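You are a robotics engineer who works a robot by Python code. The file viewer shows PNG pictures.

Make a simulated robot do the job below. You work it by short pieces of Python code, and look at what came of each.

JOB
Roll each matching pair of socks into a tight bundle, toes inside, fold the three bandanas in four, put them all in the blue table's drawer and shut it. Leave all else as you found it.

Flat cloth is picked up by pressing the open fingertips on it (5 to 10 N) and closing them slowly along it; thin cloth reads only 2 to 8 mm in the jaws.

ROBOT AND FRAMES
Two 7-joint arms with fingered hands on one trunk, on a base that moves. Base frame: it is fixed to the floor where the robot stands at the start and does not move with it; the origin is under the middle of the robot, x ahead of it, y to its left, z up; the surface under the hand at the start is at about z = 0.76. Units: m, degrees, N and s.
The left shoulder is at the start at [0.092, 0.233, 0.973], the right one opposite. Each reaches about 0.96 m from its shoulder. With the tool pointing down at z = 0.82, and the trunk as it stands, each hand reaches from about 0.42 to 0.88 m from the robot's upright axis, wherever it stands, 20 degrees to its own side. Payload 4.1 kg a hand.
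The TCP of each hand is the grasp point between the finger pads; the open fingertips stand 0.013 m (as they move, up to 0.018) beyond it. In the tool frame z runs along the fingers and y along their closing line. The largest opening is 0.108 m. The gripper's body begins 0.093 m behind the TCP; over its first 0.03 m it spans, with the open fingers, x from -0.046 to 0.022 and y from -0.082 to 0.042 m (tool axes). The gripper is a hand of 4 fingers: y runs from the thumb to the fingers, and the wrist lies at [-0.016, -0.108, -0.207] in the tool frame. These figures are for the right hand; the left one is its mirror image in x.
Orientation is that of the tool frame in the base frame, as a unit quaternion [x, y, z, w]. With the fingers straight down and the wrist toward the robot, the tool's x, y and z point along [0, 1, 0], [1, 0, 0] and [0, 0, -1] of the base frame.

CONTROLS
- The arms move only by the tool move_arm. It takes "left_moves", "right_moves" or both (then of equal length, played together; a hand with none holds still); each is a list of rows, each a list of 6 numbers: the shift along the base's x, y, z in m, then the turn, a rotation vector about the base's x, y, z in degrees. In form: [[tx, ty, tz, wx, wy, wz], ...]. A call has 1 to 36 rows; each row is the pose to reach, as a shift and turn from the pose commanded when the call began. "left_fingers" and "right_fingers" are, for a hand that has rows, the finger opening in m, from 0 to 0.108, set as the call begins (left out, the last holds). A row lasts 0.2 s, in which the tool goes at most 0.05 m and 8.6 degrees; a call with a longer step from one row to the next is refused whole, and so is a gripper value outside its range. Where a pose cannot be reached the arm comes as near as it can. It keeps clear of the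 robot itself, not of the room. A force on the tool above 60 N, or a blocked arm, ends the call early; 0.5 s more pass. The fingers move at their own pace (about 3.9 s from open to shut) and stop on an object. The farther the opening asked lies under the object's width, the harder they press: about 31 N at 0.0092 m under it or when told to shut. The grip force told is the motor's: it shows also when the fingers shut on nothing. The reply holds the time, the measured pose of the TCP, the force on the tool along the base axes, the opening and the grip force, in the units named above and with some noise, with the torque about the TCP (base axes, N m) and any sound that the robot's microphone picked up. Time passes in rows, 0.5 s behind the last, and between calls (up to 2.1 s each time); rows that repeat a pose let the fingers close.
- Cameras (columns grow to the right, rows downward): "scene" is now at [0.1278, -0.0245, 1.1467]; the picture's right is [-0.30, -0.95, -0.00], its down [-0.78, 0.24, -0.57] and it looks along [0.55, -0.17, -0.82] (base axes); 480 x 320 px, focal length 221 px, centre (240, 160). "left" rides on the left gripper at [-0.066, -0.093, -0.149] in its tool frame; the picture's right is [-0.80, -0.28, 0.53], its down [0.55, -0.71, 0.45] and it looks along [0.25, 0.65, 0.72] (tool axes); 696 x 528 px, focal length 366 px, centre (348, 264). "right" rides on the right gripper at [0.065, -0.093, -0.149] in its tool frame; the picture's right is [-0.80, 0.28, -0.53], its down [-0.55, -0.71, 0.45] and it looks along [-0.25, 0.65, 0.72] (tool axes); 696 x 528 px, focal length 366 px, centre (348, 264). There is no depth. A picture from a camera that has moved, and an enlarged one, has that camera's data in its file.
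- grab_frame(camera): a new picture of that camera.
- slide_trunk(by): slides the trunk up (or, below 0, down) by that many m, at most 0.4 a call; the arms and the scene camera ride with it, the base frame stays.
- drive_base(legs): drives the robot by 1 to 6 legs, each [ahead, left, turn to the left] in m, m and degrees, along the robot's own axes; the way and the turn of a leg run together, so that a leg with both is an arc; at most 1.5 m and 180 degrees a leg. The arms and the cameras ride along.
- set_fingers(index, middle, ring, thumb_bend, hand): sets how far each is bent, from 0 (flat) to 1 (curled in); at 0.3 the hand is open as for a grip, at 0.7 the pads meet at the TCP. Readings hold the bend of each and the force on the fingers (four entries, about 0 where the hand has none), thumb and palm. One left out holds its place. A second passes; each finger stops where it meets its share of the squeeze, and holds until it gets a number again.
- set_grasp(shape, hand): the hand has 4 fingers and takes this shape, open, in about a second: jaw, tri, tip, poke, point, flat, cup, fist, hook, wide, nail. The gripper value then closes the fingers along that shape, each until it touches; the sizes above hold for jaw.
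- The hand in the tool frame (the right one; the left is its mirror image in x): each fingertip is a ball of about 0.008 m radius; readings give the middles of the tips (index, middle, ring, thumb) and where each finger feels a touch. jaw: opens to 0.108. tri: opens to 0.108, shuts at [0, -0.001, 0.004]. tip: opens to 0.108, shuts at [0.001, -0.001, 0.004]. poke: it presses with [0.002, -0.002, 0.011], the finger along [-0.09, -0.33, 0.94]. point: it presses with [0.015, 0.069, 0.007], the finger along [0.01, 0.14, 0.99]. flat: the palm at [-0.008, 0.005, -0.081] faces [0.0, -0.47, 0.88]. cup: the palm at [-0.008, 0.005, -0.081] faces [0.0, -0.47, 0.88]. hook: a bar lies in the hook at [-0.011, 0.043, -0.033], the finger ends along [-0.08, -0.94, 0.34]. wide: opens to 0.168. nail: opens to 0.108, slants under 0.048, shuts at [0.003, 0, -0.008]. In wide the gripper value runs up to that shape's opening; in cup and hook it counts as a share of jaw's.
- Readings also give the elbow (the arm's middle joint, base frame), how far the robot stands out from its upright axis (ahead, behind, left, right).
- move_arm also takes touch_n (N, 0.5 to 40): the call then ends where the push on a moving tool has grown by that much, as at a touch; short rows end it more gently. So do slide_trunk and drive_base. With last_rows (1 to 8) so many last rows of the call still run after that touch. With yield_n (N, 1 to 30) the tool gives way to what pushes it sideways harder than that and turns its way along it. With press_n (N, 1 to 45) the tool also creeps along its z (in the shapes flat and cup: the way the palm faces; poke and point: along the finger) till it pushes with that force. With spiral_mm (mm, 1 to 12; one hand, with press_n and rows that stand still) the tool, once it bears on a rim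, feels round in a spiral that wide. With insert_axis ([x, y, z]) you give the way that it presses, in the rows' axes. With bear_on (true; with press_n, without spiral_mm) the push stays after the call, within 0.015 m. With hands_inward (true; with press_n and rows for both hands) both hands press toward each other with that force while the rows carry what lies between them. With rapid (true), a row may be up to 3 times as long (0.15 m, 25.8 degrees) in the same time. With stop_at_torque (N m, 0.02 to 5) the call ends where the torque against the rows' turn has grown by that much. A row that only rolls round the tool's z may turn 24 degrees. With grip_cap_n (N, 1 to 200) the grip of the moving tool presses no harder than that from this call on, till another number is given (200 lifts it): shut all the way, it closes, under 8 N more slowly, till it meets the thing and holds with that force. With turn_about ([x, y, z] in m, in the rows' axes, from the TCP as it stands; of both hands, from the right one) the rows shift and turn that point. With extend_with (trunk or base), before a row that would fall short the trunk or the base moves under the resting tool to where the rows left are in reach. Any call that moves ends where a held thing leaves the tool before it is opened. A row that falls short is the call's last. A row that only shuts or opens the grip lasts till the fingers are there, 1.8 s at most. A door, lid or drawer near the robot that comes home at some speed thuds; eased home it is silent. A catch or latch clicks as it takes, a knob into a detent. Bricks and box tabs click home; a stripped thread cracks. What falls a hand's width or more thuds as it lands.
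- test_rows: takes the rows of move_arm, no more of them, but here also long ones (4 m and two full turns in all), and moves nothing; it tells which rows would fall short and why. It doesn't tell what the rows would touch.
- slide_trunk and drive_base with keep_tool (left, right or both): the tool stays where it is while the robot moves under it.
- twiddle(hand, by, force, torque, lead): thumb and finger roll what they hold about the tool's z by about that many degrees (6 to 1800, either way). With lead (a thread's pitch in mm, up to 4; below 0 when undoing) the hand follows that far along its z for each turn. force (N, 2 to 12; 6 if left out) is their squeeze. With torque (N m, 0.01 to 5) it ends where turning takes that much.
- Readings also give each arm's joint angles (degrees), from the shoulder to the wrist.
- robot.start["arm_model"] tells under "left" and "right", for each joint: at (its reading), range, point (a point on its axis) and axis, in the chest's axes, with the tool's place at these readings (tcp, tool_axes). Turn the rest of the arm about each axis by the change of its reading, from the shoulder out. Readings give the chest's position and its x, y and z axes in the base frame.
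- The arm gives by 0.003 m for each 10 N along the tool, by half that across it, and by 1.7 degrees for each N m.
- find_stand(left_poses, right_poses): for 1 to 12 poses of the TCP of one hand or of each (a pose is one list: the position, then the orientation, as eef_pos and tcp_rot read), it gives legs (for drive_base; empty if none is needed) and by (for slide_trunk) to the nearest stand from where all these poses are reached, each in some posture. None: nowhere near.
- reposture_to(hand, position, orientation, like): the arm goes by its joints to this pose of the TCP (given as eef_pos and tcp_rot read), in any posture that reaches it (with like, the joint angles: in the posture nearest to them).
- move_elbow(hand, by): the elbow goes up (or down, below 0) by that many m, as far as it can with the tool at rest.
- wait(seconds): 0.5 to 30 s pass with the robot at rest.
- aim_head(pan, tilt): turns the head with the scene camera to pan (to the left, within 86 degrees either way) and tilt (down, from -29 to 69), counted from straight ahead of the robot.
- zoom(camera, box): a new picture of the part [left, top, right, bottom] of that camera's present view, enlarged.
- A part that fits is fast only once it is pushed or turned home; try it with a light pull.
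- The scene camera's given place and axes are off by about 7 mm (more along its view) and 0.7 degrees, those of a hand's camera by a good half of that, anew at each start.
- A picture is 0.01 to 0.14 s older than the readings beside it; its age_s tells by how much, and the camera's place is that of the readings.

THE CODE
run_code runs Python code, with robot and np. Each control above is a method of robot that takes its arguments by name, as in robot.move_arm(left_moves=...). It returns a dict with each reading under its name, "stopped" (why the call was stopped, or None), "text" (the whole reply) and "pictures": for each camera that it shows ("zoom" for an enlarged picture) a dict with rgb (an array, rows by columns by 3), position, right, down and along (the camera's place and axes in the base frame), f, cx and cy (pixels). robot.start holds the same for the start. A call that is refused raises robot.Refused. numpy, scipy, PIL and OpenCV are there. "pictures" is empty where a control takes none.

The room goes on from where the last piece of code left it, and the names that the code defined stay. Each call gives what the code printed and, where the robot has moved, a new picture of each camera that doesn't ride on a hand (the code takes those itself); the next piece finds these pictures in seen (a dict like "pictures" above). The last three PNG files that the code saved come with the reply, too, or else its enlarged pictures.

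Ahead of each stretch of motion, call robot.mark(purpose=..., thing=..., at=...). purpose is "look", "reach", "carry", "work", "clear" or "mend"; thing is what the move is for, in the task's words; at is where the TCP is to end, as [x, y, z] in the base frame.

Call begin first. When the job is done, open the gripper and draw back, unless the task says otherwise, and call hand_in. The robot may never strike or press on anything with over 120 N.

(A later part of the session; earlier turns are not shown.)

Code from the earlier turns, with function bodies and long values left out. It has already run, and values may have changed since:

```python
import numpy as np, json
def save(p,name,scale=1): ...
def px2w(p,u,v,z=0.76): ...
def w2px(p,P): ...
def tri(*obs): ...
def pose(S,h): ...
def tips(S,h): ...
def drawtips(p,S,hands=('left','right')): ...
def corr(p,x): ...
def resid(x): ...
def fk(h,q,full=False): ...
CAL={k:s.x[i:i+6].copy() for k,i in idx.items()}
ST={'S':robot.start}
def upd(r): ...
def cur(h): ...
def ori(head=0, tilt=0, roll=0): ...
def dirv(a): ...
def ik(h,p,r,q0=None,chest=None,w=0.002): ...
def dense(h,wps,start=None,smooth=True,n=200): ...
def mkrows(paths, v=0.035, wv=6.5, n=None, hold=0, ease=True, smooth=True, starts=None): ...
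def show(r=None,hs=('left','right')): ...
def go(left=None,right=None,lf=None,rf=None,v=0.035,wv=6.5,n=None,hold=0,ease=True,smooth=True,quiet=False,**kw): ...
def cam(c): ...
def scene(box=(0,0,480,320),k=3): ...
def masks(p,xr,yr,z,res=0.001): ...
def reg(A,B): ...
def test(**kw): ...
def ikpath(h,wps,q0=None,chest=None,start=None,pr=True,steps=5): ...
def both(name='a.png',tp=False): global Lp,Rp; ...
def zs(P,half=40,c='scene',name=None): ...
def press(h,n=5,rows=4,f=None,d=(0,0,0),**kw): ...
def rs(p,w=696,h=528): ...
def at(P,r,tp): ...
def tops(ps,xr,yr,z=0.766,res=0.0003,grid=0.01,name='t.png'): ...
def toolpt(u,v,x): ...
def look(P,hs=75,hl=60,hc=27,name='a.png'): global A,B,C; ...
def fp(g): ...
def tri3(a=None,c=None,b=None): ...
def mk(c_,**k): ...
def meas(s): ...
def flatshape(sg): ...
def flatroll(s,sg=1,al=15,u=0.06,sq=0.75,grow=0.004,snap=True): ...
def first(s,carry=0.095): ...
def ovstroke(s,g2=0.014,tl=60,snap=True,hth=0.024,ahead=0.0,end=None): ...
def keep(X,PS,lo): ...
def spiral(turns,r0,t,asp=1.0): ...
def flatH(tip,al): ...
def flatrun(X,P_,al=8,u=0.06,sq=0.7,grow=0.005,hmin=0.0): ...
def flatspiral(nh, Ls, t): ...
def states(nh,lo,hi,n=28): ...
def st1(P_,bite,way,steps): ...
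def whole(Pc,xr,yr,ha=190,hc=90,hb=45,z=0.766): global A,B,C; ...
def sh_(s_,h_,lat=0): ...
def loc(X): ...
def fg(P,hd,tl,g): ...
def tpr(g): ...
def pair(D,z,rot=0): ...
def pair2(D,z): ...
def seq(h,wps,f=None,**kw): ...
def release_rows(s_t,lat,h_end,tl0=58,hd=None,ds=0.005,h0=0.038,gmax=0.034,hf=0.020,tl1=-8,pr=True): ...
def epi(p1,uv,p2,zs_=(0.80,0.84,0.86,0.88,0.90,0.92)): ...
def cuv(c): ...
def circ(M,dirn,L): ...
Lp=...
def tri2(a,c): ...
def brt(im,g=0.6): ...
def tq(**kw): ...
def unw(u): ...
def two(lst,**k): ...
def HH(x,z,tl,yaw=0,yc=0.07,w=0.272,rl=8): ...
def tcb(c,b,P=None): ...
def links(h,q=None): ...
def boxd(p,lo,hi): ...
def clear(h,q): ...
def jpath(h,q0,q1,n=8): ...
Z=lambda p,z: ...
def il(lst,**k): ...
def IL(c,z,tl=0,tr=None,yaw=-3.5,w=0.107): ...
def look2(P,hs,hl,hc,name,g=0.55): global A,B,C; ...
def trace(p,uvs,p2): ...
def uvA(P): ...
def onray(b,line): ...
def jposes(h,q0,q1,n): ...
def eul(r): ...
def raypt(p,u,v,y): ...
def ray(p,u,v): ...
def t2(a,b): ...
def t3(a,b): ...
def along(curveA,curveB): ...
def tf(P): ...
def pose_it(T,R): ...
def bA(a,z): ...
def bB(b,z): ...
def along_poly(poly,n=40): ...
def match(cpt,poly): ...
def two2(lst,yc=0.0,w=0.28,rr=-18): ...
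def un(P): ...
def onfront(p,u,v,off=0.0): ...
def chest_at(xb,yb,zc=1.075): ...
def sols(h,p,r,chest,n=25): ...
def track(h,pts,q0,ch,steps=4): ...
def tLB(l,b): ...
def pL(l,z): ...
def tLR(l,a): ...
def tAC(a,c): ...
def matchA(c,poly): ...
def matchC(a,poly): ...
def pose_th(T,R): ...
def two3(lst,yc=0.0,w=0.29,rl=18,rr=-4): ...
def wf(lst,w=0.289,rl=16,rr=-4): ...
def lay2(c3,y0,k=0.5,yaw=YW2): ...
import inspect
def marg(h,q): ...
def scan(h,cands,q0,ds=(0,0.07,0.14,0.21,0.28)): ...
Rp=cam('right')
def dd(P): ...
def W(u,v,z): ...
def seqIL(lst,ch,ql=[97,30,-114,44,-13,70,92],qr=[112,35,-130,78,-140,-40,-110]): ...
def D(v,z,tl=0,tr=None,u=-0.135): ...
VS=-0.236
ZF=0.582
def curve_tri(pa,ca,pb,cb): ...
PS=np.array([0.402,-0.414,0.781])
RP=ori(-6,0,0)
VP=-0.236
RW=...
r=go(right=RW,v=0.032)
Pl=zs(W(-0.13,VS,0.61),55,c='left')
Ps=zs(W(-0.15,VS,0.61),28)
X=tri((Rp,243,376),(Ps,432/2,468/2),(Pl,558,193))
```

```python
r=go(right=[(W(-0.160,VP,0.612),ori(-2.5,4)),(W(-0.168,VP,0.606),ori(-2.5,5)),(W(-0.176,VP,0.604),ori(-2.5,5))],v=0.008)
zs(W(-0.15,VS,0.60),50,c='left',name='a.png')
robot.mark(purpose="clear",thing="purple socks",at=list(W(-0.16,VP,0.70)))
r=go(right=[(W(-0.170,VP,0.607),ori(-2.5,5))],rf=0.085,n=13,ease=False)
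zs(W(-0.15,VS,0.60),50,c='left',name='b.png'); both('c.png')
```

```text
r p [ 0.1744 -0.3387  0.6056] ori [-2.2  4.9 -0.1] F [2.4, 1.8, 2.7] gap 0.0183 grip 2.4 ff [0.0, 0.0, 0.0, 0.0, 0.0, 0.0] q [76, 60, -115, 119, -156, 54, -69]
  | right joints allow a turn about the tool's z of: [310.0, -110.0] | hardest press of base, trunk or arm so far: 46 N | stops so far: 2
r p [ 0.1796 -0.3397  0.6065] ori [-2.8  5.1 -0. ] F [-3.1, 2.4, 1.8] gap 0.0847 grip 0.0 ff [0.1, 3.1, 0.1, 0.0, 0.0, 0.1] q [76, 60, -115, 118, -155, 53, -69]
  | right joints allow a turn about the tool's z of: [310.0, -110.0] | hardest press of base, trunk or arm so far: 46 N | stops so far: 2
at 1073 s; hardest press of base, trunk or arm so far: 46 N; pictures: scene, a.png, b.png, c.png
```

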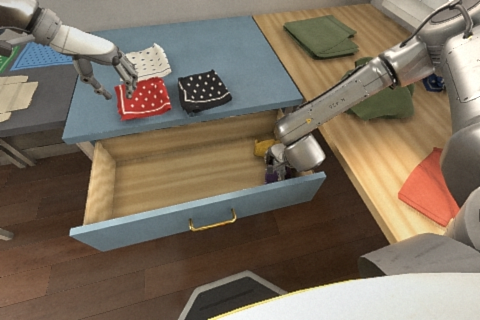

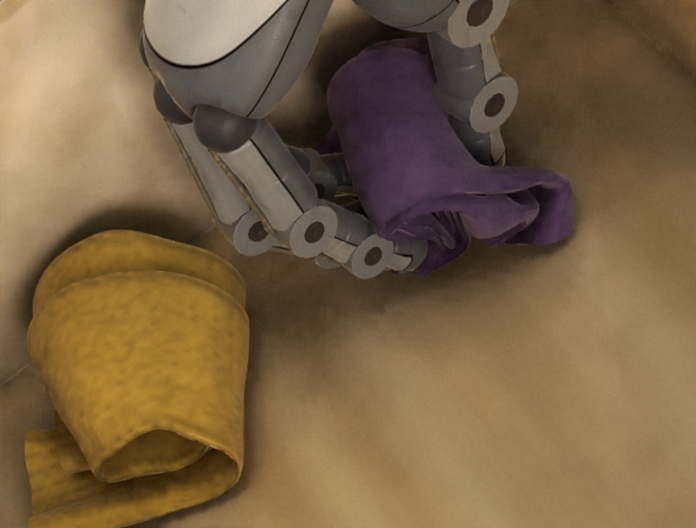

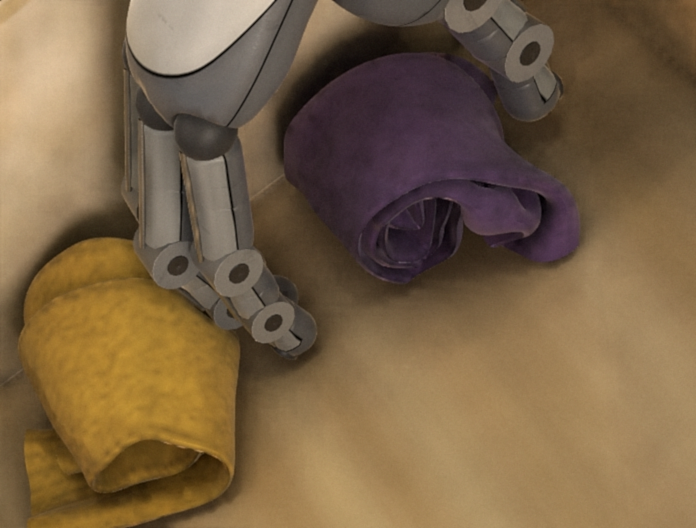

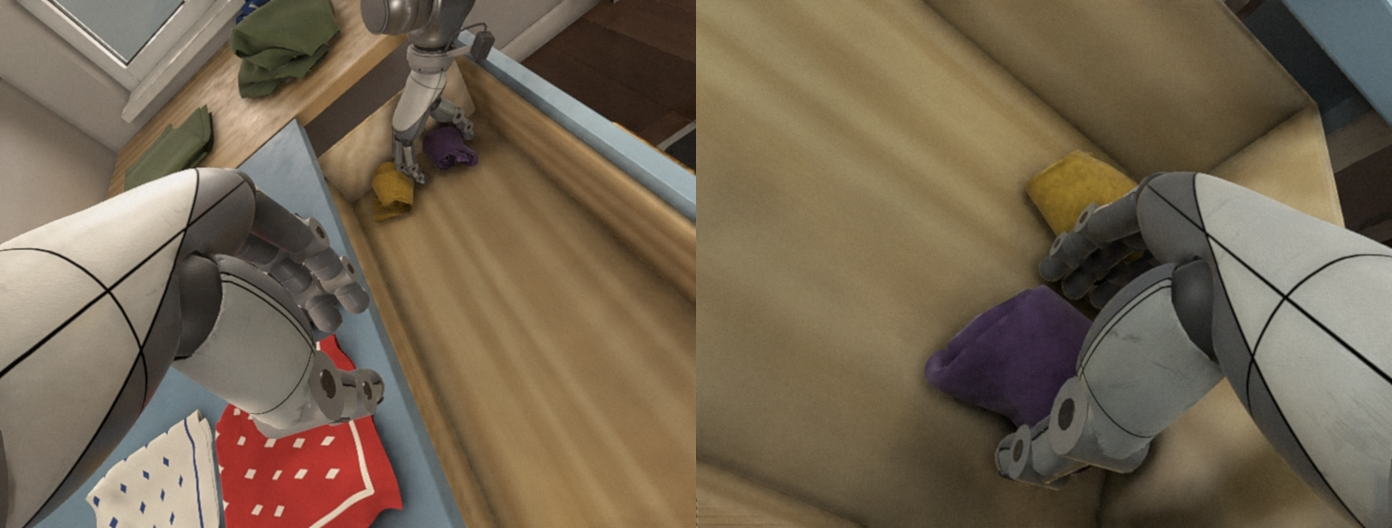

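```python
UC=-0.1315
def D(v,z,tl=0,tr=None,u=UC): return (W(u,v,0)[:2],z,tl,tr,-2.5)
print('PICK'); seqIL([((0.475,-0.225),0.85,0,0,-3),((0.475,-0.225),0.775,-4,-4,-3),((0.475,-0.225),0.945,0,0,-3)],chest_at(-0.13,-0.10,1.075))
for xb,yb,zc in ((-0.33,0.03,1.075),(-0.33,0.03,0.95),(-0.38,0.06,0.95)):
    print('LAY',xb,yb,zc)
    seqIL([D(0.15,0.945),D(0.28,0.90),D(0.28,0.76),D(0.21,0.70,-5,-5),D(0.125,0.615,-10,-10)],chest_at(xb,yb,zc))
```

```text
PICK
 left
    [ 0.528 -0.228  0.85 ] [ 100   24 -114   62  -16   42  107] err 0.000 0.0 elb [0.35 0.13 1.15] wr [ 0.55 -0.12  1.06]
    [ 0.528 -0.228  0.775] [  95   18 -117   57  -18   41  106] err 0.000 0.0 elb [0.35 0.11 1.11] wr [ 0.55 -0.13  0.99]
    [ 0.528 -0.228  0.945] [ 107   26 -113   62  -15   49  111] err 0.000 0.0 elb [0.33 0.13 1.21] wr [ 0.55 -0.12  1.15]
 right
    [ 0.422 -0.222  0.85 ] [ 126   42 -145  103 -153  -30 -107] err 0.000 0.0 elb [ 0.26 -0.41  1.33] wr [ 0.43 -0.33  1.06]
    [ 0.422 -0.222  0.775] [ 113   44 -139  100 -153  -26 -116] err 0.000 0.0 elb [ 0.29 -0.44  1.26] wr [ 0.43 -0.35  0.97]
    [ 0.422 -0.222  0.945] [ 137   46 -145  105 -161  -37  -94] err 0.000 0.0 elb [ 0.21 -0.42  1.39] wr [ 0.43 -0.33  1.15]
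LAY -0.33 0.03 1.075
 left
    [0.289 0.042 0.945] [ 107   48 -114   85  -21   44  108] err 0.000 0.0 elb [0.1  0.4  1.24] wr [0.31 0.15 1.15]
    [0.294 0.172 0.9  ] [ 100   60 -115   86  -23   49   96] err 0.000 0.0 elb [0.06 0.48 1.21] wr [0.32 0.28 1.11]
    [0.294 0.172 0.76 ] [  86   54 -114   82  -23   40   88] err 0.000 0.0 elb [0.09 0.47 1.12] wr [0.32 0.28 0.97]
    [0.291 0.102 0.7  ] [  86   42 -119   78  -25   32   95] err 0.000 0.0 elb [0.12 0.4  1.1 ] wr [0.31 0.19 0.91]
    [0.288 0.017 0.615] [  83   24 -124   65  -24   29  100] err 0.000 0.0 elb [0.14 0.3  1.04] wr [0.31 0.09 0.84]
 right
    [0.182 0.047 0.945] [ 143   29 -142  104 -139  -32  -99] err 0.000 0.0 elb [ 0.   -0.16  1.41] wr [ 0.19 -0.07  1.15]
    [0.187 0.177 0.9  ] [ 139   13 -135   91 -135  -27  -92] err 0.000 0.0 elb [ 0.02 -0.06  1.36] wr [0.2  0.06 1.11]
    [0.187 0.177 0.76 ] [ 121    9 -131   88 -136  -15 -102] err 0.000 0.0 elb [ 0.1  -0.07  1.25] wr [0.2  0.06 0.97]
    [0.184 0.107 0.7  ] [ 105   22 -125   93 -141   -9 -117] err 0.000 0.0 elb [ 0.14 -0.19  1.18] wr [ 0.19 -0.02  0.89]
    [0.181 0.022 0.615] [  87   33 -122   91 -148  -13 -130] err 0.000 0.0 elb [ 0.14 -0.29  1.08] wr [ 0.19 -0.12  0.8 ]
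LAY -0.33 0.03 0.95
 left
    [0.289 0.042 0.945] [ 117   49 -112   79  -18   57  113] err 0.000 0.0 elb [0.07 0.39 1.17] wr [0.31 0.15 1.15]
    [0.294 0.172 0.9  ] [ 111   62 -114   83  -21   60  103] err 0.000 0.0 elb [0.04 0.47 1.14] wr [0.32 0.28 1.11]
    [0.294 0.172 0.76 ] [  98   60 -115   86  -23   48   96] err 0.000 0.0 elb [0.07 0.48 1.07] wr [0.32 0.28 0.97]
    [0.291 0.102 0.7  ] [  98   48 -118   85  -26   39  102] err 0.000 0.0 elb [0.11 0.42 1.06] wr [0.31 0.19 0.91]
    [0.288 0.017 0.615] [  96   31 -122   77  -26   32  108] err 0.000 0.0 elb [0.14 0.32 1.02] wr [0.31 0.09 0.84]
 right
    [0.182 0.047 0.945] [ 156   31 -145   99 -145  -46  -84] err 0.000 0.0 elb [-0.07 -0.17  1.33] wr [ 0.19 -0.07  1.15]
    [0.187 0.177 0.9  ] [ 151   16 -137   89 -141  -40  -78] err 0.000 0.0 elb [-0.04 -0.07  1.29] wr [0.2  0.06 1.11]
    [0.187 0.177 0.76 ] [ 136   13 -133   92 -139  -24  -90] err 0.000 0.0 elb [ 0.04 -0.07  1.22] wr [0.2  0.06 0.97]
    [0.184 0.107 0.7  ] [ 122   26 -128  101 -141  -15 -106] err 0.000 0.0 elb [ 0.1  -0.18  1.17] wr [ 0.19 -0.02  0.89]
    [0.181 0.022 0.615] [ 103   39 -124  103 -147  -13 -121] err 0.000 0.0 elb [ 0.12 -0.29  1.08] wr [ 0.19 -0.12  0.8 ]
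LAY -0.38 0.06 0.95
 left
    [0.289 0.042 0.945] [ 114   40 -112   63  -15   63  110] err 0.000 0.0 elb [0.05 0.37 1.15] wr [0.31 0.15 1.15]
    [0.294 0.172 0.9  ] [ 109   53 -113   69  -18   64  101] err 0.000 0.0 elb [0.03 0.46 1.13] wr [0.32 0.28 1.11]
    [0.294 0.172 0.76 ] [  97   51 -113   73  -20   52   95] err 0.000 0.0 elb [0.05 0.47 1.06] wr [0.32 0.28 0.97]
    [0.291 0.102 0.7  ] [  97   40 -117   71  -22   45  100] err 0.000 0.0 elb [0.08 0.4  1.04] wr [0.31 0.19 0.91]
    [0.288 0.017 0.615] [  94   24 -121   60  -22   41  105] err 0.000 0.0 elb [0.1  0.31 0.99] wr [0.31 0.09 0.84]
 right
    [0.182 0.047 0.945] [ 150   34 -145   92 -152  -50  -83] err 0.000 0.0 elb [-0.08 -0.16  1.31] wr [ 0.19 -0.07  1.15]
    [0.187 0.177 0.9  ] [ 145   19 -138   83 -148  -43  -77] err 0.000 0.0 elb [-0.06 -0.07  1.28] wr [0.2  0.06 1.11]
    [0.187 0.177 0.76 ] [ 132   16 -135   86 -146  -29  -87] err 0.000 0.0 elb [ 0.01 -0.07  1.21] wr [0.2  0.06 0.97]
    [0.184 0.107 0.7  ] [ 120   28 -131   94 -147  -22 -102] err 0.000 0.0 elb [ 0.05 -0.16  1.16] wr [ 0.19 -0.02  0.89]
    [0.181 0.022 0.615] [ 104   39 -128   95 -151  -22 -117] err 0.000 0.0 elb [ 0.07 -0.26  1.08] wr [ 0.19 -0.12  0.8 ]
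at 1073 s; hardest press of base, trunk or arm so far: 46 N; pictures: none, as the robot has not moved
```

```python
up=[(W(-0.165,VP,0.66),ori(-2.5,4)),(W(-0.15,VP+0.005,0.76),ori(-2.5,2)),(np.array([0.215,-0.325,0.83]),ori(0,0))]
qa=ikpath('right',up)[-1][0]
qb,e,ea=ik('right',[0.245,-0.21,0.87],ori(87,-5,0),[126,42,-140,103,-150,-30,-107]); print(np.round(qb),e,ea)
JP=jposes('right',qa,qb,5)
for p,r_ in JP: print(np.round(p,3),eul(r_))
RW=up+JP
t=tq(right=RW); print(t[:200])
```

```text
r [ 0.1849 -0.3396  0.66  ] [-2.  4.  0.] [  83   64 -115  122 -150   53  -72] err 0.000 0.0 elb [ 0.06 -0.57  1.13]
r [ 0.2001 -0.3352  0.76  ] [-2.  2.  0.] [  96   71 -115  127 -138   53  -80] err 0.000 0.0 elb [ 0.03 -0.58  1.2 ]
r [ 0.215 -0.325  0.83 ] [0. 0. 0.] [ 106   75 -116  127 -128   51  -89] err 0.000 0.0 elb [ 0.01 -0.59  1.24]
[ 127.   47. -145.  103. -153.  -34. -109.] 5.749991041068111e-07 7.634139537724732e-05
[ 0.248 -0.277  0.835] [16. -5.  3.]
[ 0.265 -0.238  0.841] [33. -8.  3.]
[ 0.267 -0.211  0.848] [ 51. -10.   1.]
[ 0.259 -0.202  0.858] [70. -9. -0.]
[ 0.246 -0.21   0.872] [87. -5. -0.]
every row is in reach
right fingertips at the last pose, as now bent (base frame): [[0.24, -0.16, 0.872], [0.258, -0.162, 0.871], [0.275, -0.161, 0.876], [0.249, -0.26, 0.864]]
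at 1073 s; hardest press of base, trunk or arm so far: 46 N; pictures: scene
```

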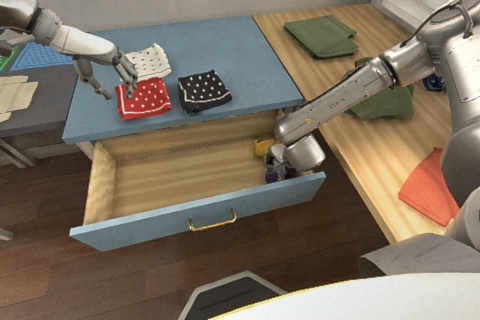

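```python
robot.mark(purpose="reach",thing="black bandana",at=[0.42,-0.222,0.78])
r=go(right=RW,v=0.04,wv=7.5)
zs(W(-0.13,VS,0.60),60,c='left',name='a.png'); both('b.png')
Sz=zs((0.5,-0.08,0.77),48,name='c.png')
print(ST['S']['stands out'])
```

```text
r p [ 0.2457 -0.2098  0.8718] ori [87.  -5.   0.1] F [-0.1, 3.7, -0.8] gap 0.0853 grip 0.0 ff [0.0, 0.1, 0.0, 0.0, 0.0, 0.0] q [128, 46, -147, 103, -150, -35, -112]
  | right joints allow a turn about the tool's z of: [360.0, -50.0] | hardest press of base, trunk or arm so far: 46 N | stops so far: 2
[0.74, 0.29, 0.54, 0.4]
at 1078 s; hardest press of base, trunk or arm so far: 46 N; pictures: scene, a.png, b.png, c.png
```

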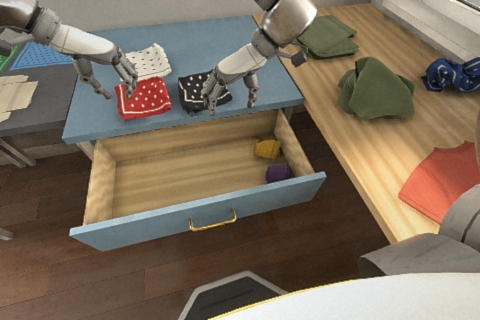

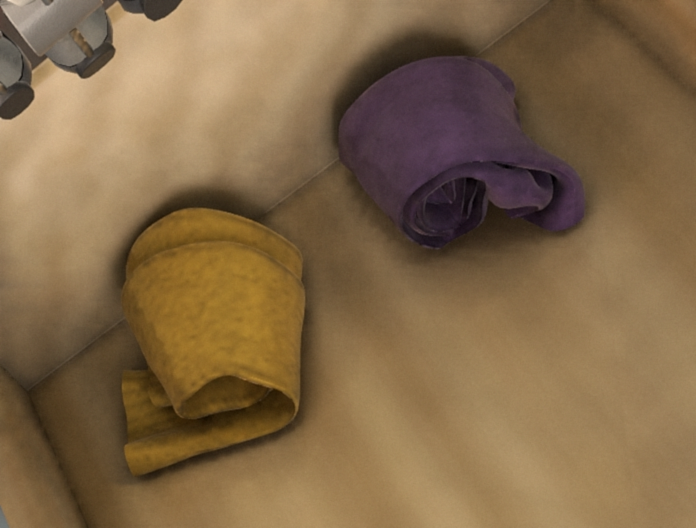

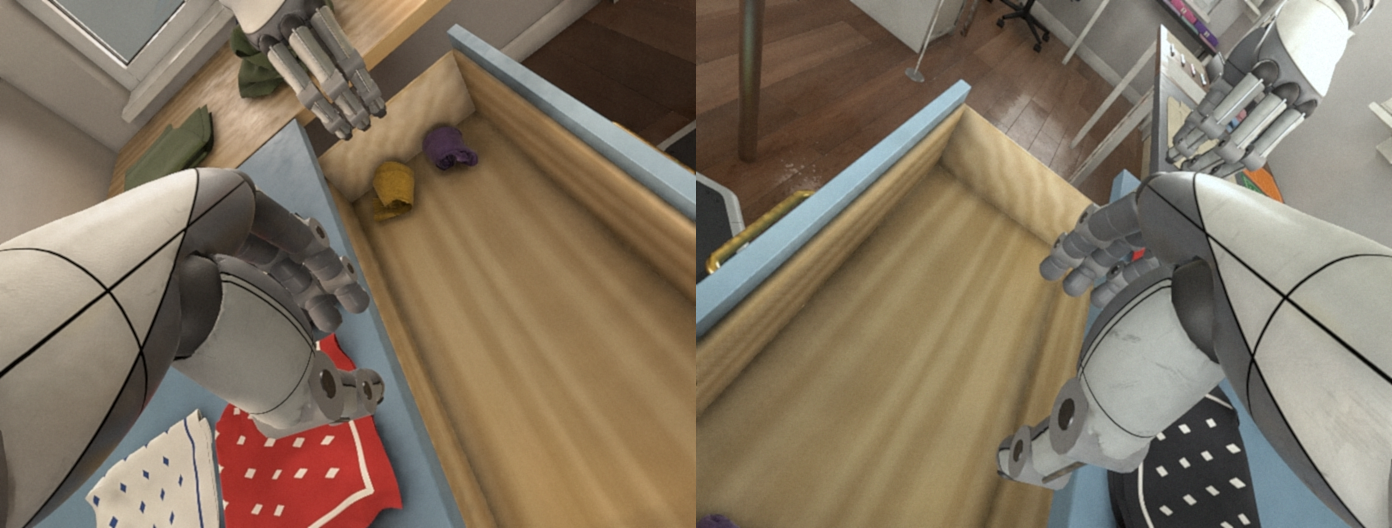

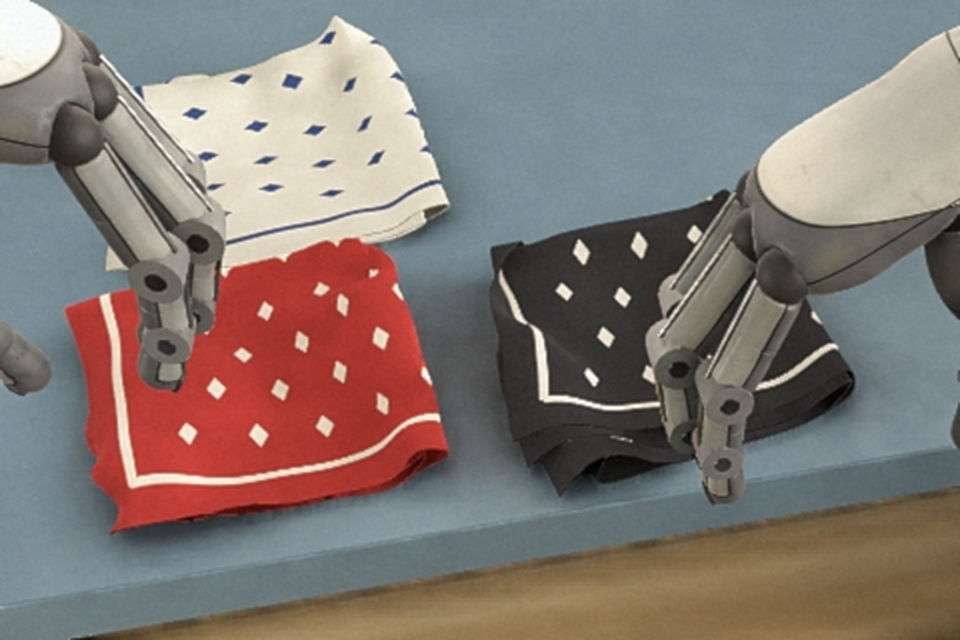

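```python
print('post foot',px2w(Rp,52,161,0.0)); print('disc',px2w(Rp,219,75,0.0))
print('base corner',px2w(Rp,38,197,0.2),px2w(Rp,38,197,0.25))
z1=corr(robot.zoom(camera='right',box=[0,0,330,250])['pictures']['zoom'],CAL['right']); save(z1,'a.png')
print(Rp['position'])
```

```text
post foot [-0.371   0.4631  0.    ]
disc [-0.2872  1.3843  0.    ]
base corner [-0.2182  0.2081  0.2   ] [-0.1943  0.1762  0.25  ]
[ 0.1727 -0.3121  1.0149]
at 1078 s; hardest press of base, trunk or arm so far: 46 N; pictures: a.png
```

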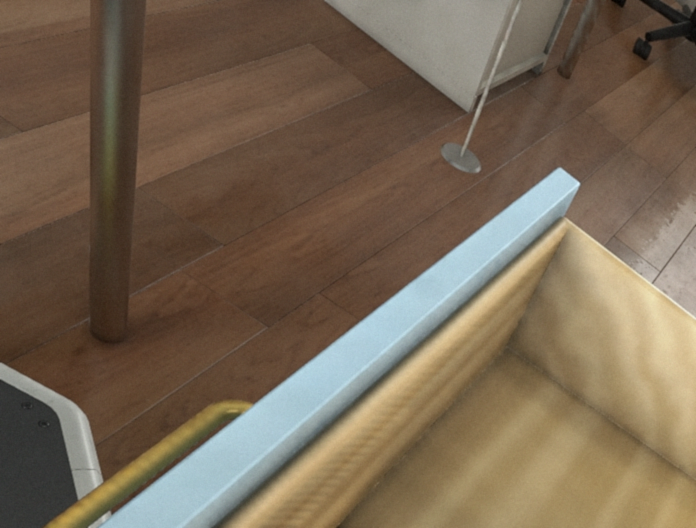

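```python
robot.mark(purpose="look",thing="room for the base",at=list(cur('right')[0]))
r=upd(robot.aim_head(pan=85,tilt=30))
p=cam('scene'); save(p,'a.png',2); print(p['position'])
```

```text
[-0.2414  0.0285  1.3043]
at 1080 s; hardest press of base, trunk or arm so far: 46 N; pictures: scene, a.png
```

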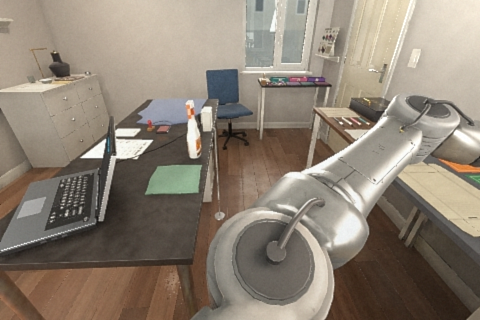

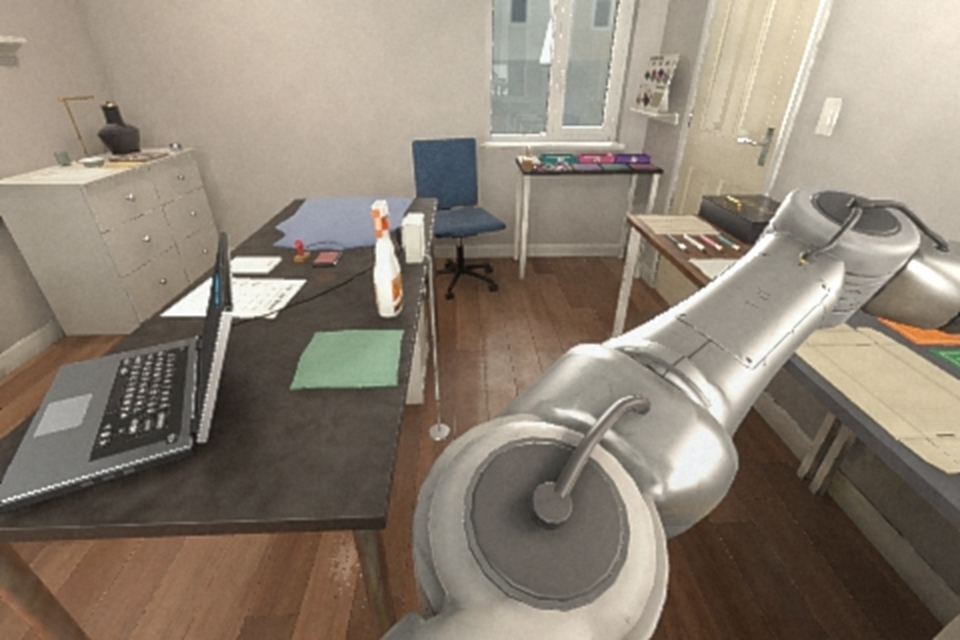

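```python
print('desk corner',px2w(p,385/2,515/2,0.75),px2w(p,0,528/2,0.75))
robot.mark(purpose="reach",thing="black bandana",at=[0.42,-0.235,0.87])
r=upd(robot.aim_head(pan=0,tilt=55))
r=upd(robot.drive_base(legs=[[0.165,-0.02,0]])); show(r); print(r['robot x, y, heading'],r['stopped'])
both('a.png')
Sz=zs((0.47,-0.17,0.77),42,name='b.png')
tops([Lp,Rp,Sz],(0.34,0.60),(-0.28,-0.06),z=0.77,res=0.0004,grid=0.02,name='c.png')
```

```text
desk corner [-0.3357  0.4383  0.75  ] [-0.8554  0.4598  0.75  ]
l p [0.4937 0.0293 0.9101] ori [-91.9  -0.2   0.8] F [-0.7, 0.7, 0.2] gap 0.0279 grip 0.1 ff [0.1, 0.0, 0.0, 0.1, 0.1, 0.0] q [88, 58, -90, 81, -44, 58, 112]
r p [ 0.4112 -0.2296  0.871 ] ori [87. -5.  0.] F [-0.4, 2.5, -0.4] gap 0.0853 grip 0.0 ff [0.0, 0.1, 0.1, 0.1, 0.1, 0.1] q [128, 46, -147, 103, -150, -35, -112]
  | hardest press of base, trunk or arm so far: 46 N | stops so far: 2
[-0.1434, -0.0942, 0.2] None
at 1084 s; hardest press of base, trunk or arm so far: 46 N; pictures: scene, a.png, b.png, c.png
```

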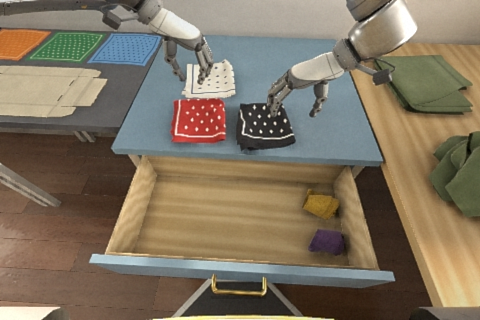

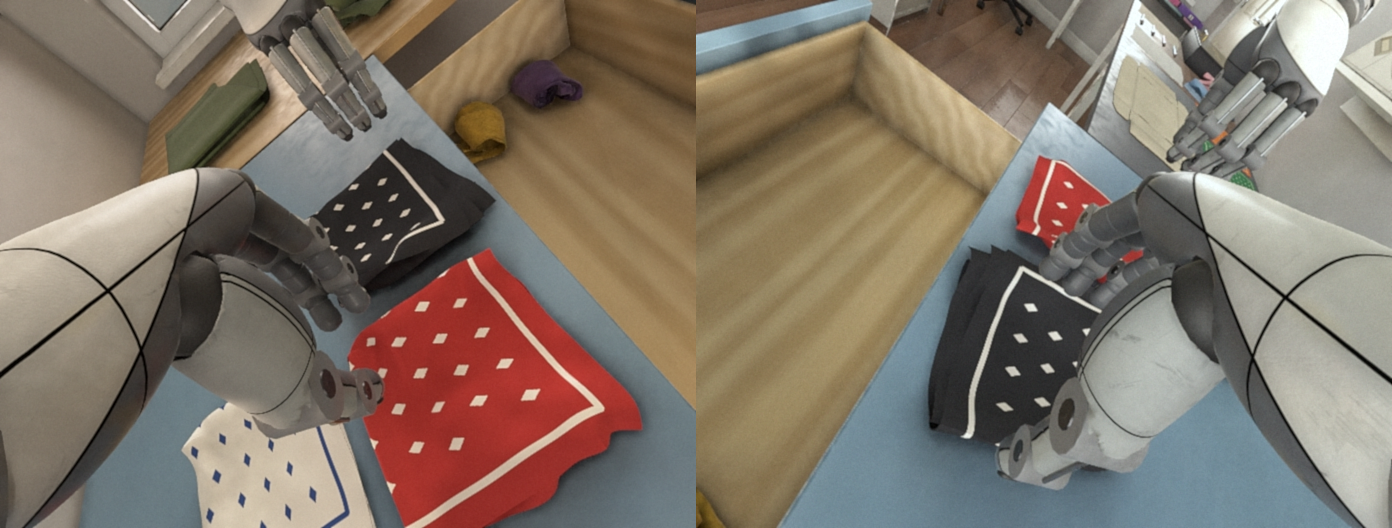

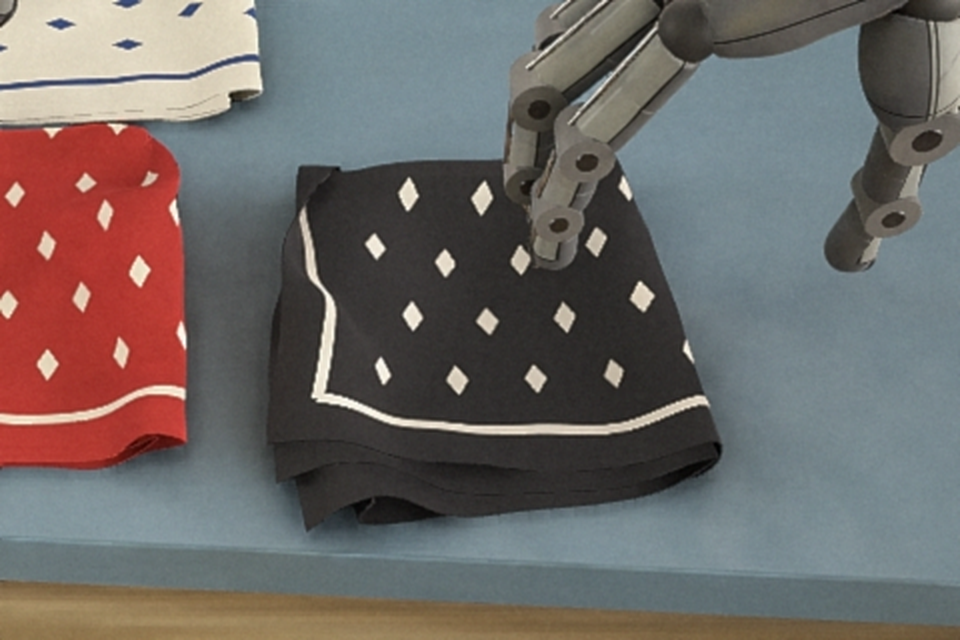

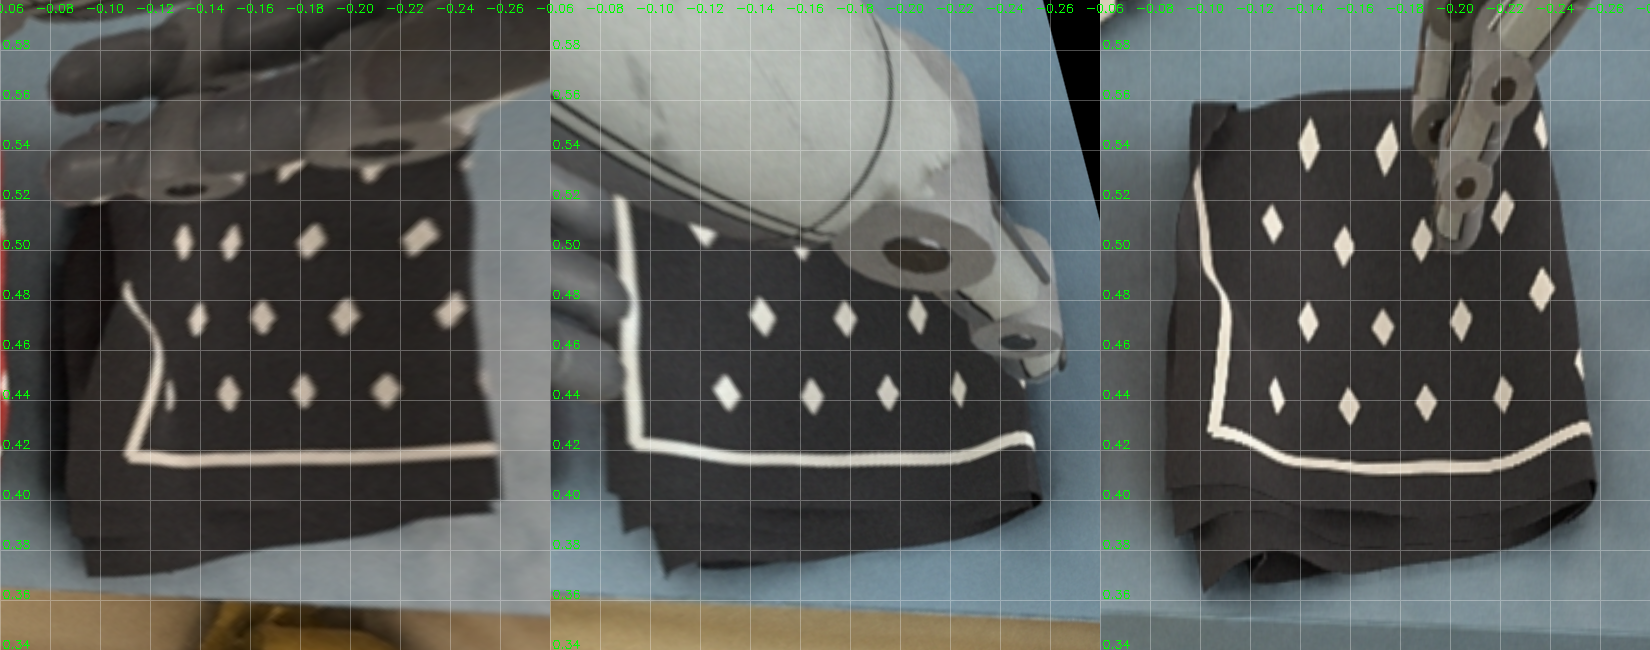

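```python
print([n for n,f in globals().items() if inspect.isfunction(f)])
bc=(0.473,-0.2205); BY=6.0
a=[IL(bc,0.86,0,-3,BY),IL(bc,0.80,-3,-3,BY)]
LW=[(np.array([0.525,-0.09,0.895]),ori(-88,0,0)),(a[0][0][0]+np.array([0.004,0.015,0]),a[0][0][1]),a[1][0]]
RW=[(np.array([0.413,-0.229,0.868]),ori(90,-5,0)),(a[0][1][0]+np.array([-0.002,0,-0.01]),a[0][1][1]),a[1][1]]
_=ikpath('left',LW); _=ikpath('right',RW)
t=tq(left=LW,right=RW); print(t[:300])
if t.startswith('every'):
    robot.mark(purpose="reach",thing="black bandana",at=list(Z(a[1][1][0],0.776)))
    r=go(left=LW,right=RW,lf=0.064,rf=0.064,v=0.035)
    both('a.png'); zs((0.47,-0.21,0.78),36,name='b.png')
    print(np.round(tips(ST['S'],'left'),3),np.round(tips(ST['S'],'right'),3))
```

```text
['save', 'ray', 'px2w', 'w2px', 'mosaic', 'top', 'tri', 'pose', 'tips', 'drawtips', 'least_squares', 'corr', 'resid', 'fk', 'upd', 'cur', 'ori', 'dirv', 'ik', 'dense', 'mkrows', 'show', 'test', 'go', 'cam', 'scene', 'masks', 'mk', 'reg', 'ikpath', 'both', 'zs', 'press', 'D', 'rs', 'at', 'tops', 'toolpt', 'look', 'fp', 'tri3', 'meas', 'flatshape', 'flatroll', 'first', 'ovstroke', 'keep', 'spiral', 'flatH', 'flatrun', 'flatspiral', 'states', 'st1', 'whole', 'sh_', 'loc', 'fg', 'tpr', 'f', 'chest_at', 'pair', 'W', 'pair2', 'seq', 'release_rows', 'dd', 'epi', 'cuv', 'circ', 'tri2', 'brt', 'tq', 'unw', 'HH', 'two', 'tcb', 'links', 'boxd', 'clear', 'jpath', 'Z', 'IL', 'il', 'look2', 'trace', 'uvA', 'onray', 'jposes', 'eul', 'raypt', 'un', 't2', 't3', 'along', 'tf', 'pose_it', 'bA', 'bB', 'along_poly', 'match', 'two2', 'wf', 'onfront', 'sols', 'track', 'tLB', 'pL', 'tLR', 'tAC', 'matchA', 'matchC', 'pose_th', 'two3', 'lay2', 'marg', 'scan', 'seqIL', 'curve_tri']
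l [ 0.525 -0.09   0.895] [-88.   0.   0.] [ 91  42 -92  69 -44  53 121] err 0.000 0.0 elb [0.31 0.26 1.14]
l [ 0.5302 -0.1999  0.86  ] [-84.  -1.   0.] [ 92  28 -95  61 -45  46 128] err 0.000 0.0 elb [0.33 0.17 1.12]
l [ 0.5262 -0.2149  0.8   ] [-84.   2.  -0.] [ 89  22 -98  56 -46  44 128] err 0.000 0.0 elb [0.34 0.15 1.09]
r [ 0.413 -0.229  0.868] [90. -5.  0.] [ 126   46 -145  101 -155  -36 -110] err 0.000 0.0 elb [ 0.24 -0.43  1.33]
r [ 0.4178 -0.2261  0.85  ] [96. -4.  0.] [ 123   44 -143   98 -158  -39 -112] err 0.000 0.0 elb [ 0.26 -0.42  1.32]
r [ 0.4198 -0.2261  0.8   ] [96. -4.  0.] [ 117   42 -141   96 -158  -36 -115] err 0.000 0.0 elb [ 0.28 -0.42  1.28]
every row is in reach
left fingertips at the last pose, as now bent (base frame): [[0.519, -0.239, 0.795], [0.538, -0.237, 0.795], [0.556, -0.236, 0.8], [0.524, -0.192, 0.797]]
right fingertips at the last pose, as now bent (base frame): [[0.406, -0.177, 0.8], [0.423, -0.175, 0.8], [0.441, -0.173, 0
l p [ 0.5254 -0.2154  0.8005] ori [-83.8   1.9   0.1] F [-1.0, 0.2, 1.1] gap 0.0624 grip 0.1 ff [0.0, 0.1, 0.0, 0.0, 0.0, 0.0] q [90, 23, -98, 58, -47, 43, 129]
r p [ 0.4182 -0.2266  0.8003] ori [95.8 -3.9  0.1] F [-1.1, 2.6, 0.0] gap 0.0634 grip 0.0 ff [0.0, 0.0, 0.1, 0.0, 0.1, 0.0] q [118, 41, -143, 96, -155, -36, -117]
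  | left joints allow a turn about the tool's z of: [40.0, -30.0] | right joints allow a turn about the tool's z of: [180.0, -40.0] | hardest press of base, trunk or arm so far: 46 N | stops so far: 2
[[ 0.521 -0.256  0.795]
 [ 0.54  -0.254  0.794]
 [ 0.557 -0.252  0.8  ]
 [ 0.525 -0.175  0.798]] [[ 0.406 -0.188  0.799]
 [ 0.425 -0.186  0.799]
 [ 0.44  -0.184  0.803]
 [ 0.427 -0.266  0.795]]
at 1087 s; hardest press of base, trunk or arm so far: 46 N; pictures: scene, a.png, b.png
```

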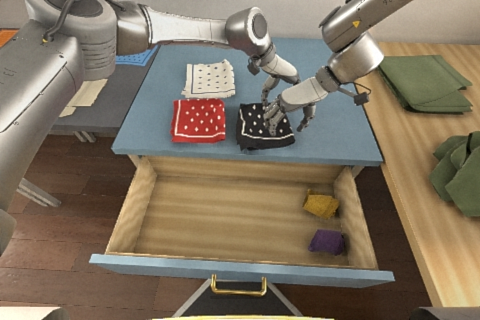

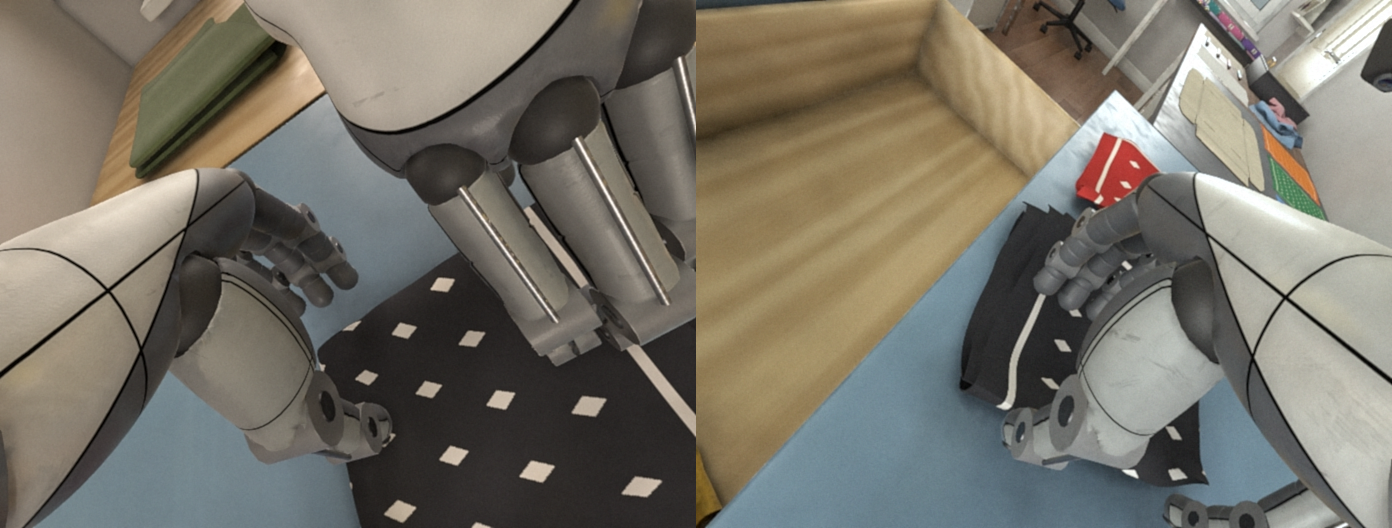

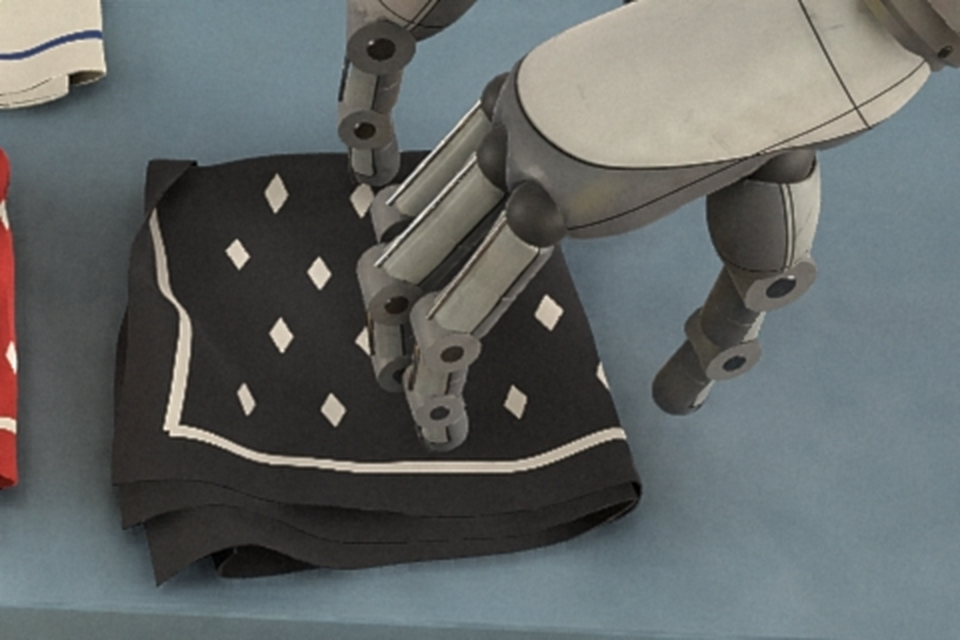

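```python
a=IL(bc,0.777,-3,-3,BY)
r=go(left=[a[0]],right=[a[1]],v=0.01,hold=2)
r=press('left',7,rows=4); r=press('right',7,rows=4)
show(r); print(r['left_finger forces'],r['right_finger forces'])
zs((0.44,-0.22,0.77),24,name='a.png')
```

```text
l p [ 0.5263 -0.2153  0.777 ] ori [-84.3   2.   -0. ] F [-0.2, 1.6, 1.0] gap 0.0624 grip 0.0 ff [0.0, 0.1, 0.0, 0.0, 0.1, 0.0] q [87, 22, -98, 56, -47, 43, 127]
r p [ 0.4206 -0.2268  0.7766] ori [95.8 -3.9  0.1] F [-0.9, 3.0, 0.3] gap 0.0634 grip 0.0 ff [0.1, 0.0, 0.0, 0.0, 0.0, 0.1] q [115, 41, -142, 95, -155, -35, -118]
  | left joints allow a turn about the tool's z of: [40.0, -30.0] | right joints allow a turn about the tool's z of: [180.0, -40.0] | hardest press of base, trunk or arm so far: 46 N | stops so far: 2
l p [ 0.5268 -0.2155  0.7734] ori [-84.3   1.8   0.1] F [0.0, 2.0, 4.1] gap 0.0626 grip 0.0 ff [1.4, 1.9, 0.0, 0.1, 0.0, 0.0] q [87, 22, -98, 56, -47, 43, 126]
  | left joints allow a turn about the tool's z of: [30.0, -30.0] | hardest press of base, trunk or arm so far: 46 N | stops so far: 2
r p [ 0.4199 -0.2259  0.7757] ori [96.3 -3.7 -0.1] F [-1.9, 1.5, 7.9] gap 0.0636 grip 0.0 ff [0.0, 0.1, 0.1, 0.0, 7.5, 0.0] q [114, 40, -142, 95, -155, -35, -118]
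  | right joints allow a turn about the tool's z of: [180.0, -40.0] | hardest press of base, trunk or arm so far: 46 N | stops so far: 2
l p [ 0.5265 -0.2155  0.7736] ori [-84.3   1.7   0.2] F [-0.3, 2.1, 4.6] gap 0.0636 grip 0.1 ff [0.0, 3.8, 0.1, 0.1, 0.1, 0.0] q [87, 22, -98, 56, -47, 43, 126]
r p [ 0.4199 -0.2259  0.7757] ori [96.3 -3.7 -0.1] F [-1.9, 1.5, 7.9] gap 0.0636 grip 0.0 ff [0.0, 0.1, 0.1, 0.0, 7.5, 0.0] q [114, 40, -142, 95, -155, -35, -118]
  | right joints allow a turn about the tool's z of: [180.0, -40.0] | hardest press of base, trunk or arm so far: 46 N | stops so far: 2
[0.0, 3.8, 0.1, 0.1, 0.1, 0.0] [0.0, 0.1, 0.1, 0.0, 7.5, 0.0]
at 1090 s; hardest press of base, trunk or arm so far: 46 N; pictures: scene, a.png
```

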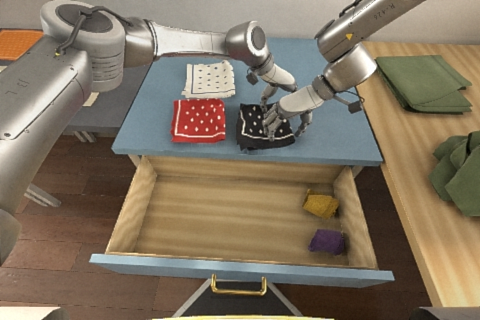

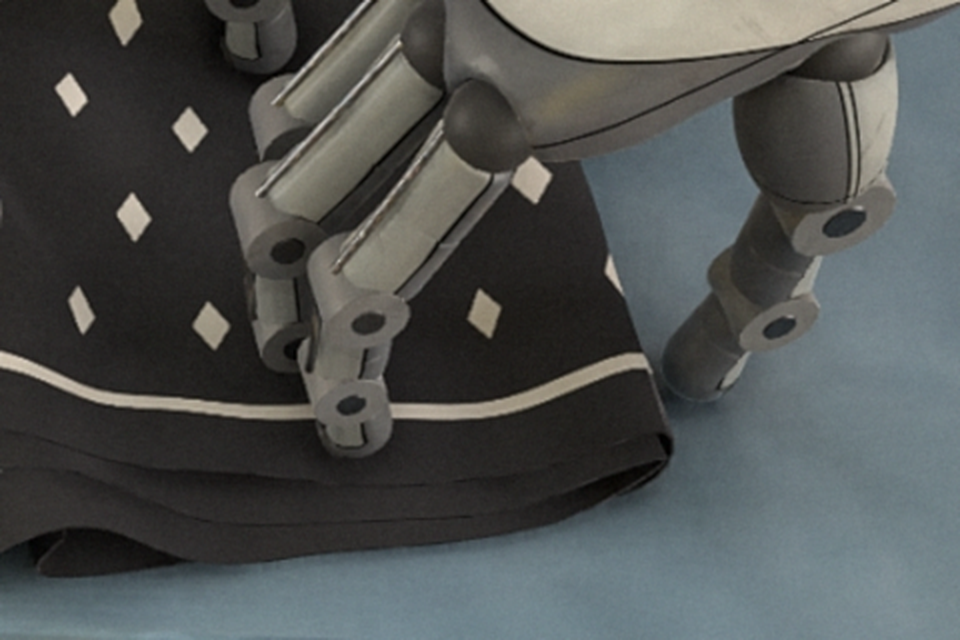

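```python
def ptilt(h,dt,N,rows=5):
    p,r0=cur(h); hd=eul(r0)[0]; ax=np.array([-np.sin(np.radians(hd)),np.cos(np.radians(hd)),0])
    mv=[[0,0,0]+list(ax*dt*min(1,(i+1)/2)) for i in range(rows)]
    r=upd(robot.move_arm(**{h+'_moves':mv},press_n=N)); show(r,(h,)); return r
r=ptilt('right',2.0,9); r=ptilt('left',-1.8,9)
show(r)
```

```text
r p [ 0.4205 -0.2256  0.7743] ori [96.1 -1.8 -0.4] F [-1.4, 3.2, 7.1] gap 0.0634 grip 0.0 ff [0.1, 0.1, 0.1, 0.0, 4.5, 0.0] q [115, 39, -143, 95, -155, -34, -118]
  | right joints allow a turn about the tool's z of: [170.0, -40.0] | hardest press of base, trunk or arm so far: 46 N | stops so far: 2
l p [ 0.5263 -0.215   0.7728] ori [-84.4   0.4   0.3] F [0.2, 0.3, 9.4] gap 0.0636 grip 0.1 ff [0.0, 4.4, 0.0, 0.0, 0.0, 0.0] q [86, 22, -97, 56, -47, 42, 125]
  | left joints allow a turn about the tool's z of: [40.0, -30.0] | hardest press of base, trunk or arm so far: 46 N | stops so far: 2
l p [ 0.5263 -0.215   0.7728] ori [-84.4   0.4   0.3] F [0.2, 0.3, 9.4] gap 0.0636 grip 0.1 ff [0.0, 4.4, 0.0, 0.0, 0.0, 0.0] q [86, 22, -97, 56, -47, 42, 125]
r p [ 0.4204 -0.2256  0.7746] ori [96.1 -1.8 -0.4] F [-1.5, 3.6, 8.0] gap 0.0648 grip 0.0 ff [0.0, 0.1, 0.0, 0.0, 7.5, 0.0] q [115, 39, -143, 95, -155, -34, -118]
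  | left joints allow a turn about the tool's z of: [40.0, -30.0] | hardest press of base, trunk or arm so far: 46 N | stops so far: 2
at 1093 s; hardest press of base, trunk or arm so far: 46 N; pictures: scene
```

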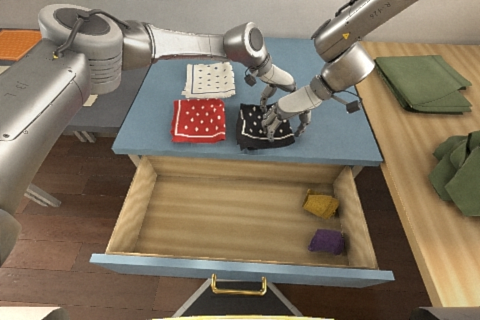

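```python
robot.mark(purpose="work",thing="black bandana",at=list(cur('right')[0]))
hd=96; ax=np.array([-np.sin(np.radians(hd)),np.cos(np.radians(hd)),0])
r=upd(robot.move_arm(left_moves=[[0,0,0,0,0,0]]*13,right_moves=[[0,0,-0.0006]+list(ax*0.8)]*13,left_fingers=0.0,right_fingers=0.0,grip_cap_n=15)); show(r)
print(r['left_fingertips'],r['right_fingertips'])
zs((0.44,-0.21,0.78),28,name='a.png'); both('b.png'); zs((0.41,-0.22,0.775),80,c='right',name='c.png')
```

```text
l p [ 0.526  -0.2146  0.7736] ori [-84.4   0.7   0.1] F [-0.4, 1.8, 10.0] gap 0.006 grip 14.7 ff [0.0, 0.1, 0.0, 0.0, 0.0, 0.0] q [86, 22, -97, 56, -47, 42, 125]
r p [ 0.4214 -0.2243  0.7758] ori [96.2 -1.6 -0.5] F [0.0, 5.0, 10.1] gap 0.0069 grip 12.7 ff [0.1, 0.0, 0.1, 0.0, 0.1, 0.1] q [116, 39, -143, 95, -155, -34, -117]
  | left joints allow a turn about the tool's z of: [40.0, -30.0] | right joints allow a turn about the tool's z of: [180.0, -30.0] | hardest press of base, trunk or arm so far: 46 N | stops so far: 2
[[-0.0082, 0.0019, 0.004], [0.0103, 0.0015, 0.0037], [0.0276, 0.0016, -0.0004], [0.0023, -0.0273, 0.0026]] [[0.0085, 0.0121, 0.0038], [-0.0092, 0.0061, 0.0049], [-0.0273, 0.0015, 0.0007], [-0.0006, -0.0199, 0.0039]]
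at 1097 s; hardest press of base, trunk or arm so far: 46 N; pictures: scene, a.png, b.png, c.png
```

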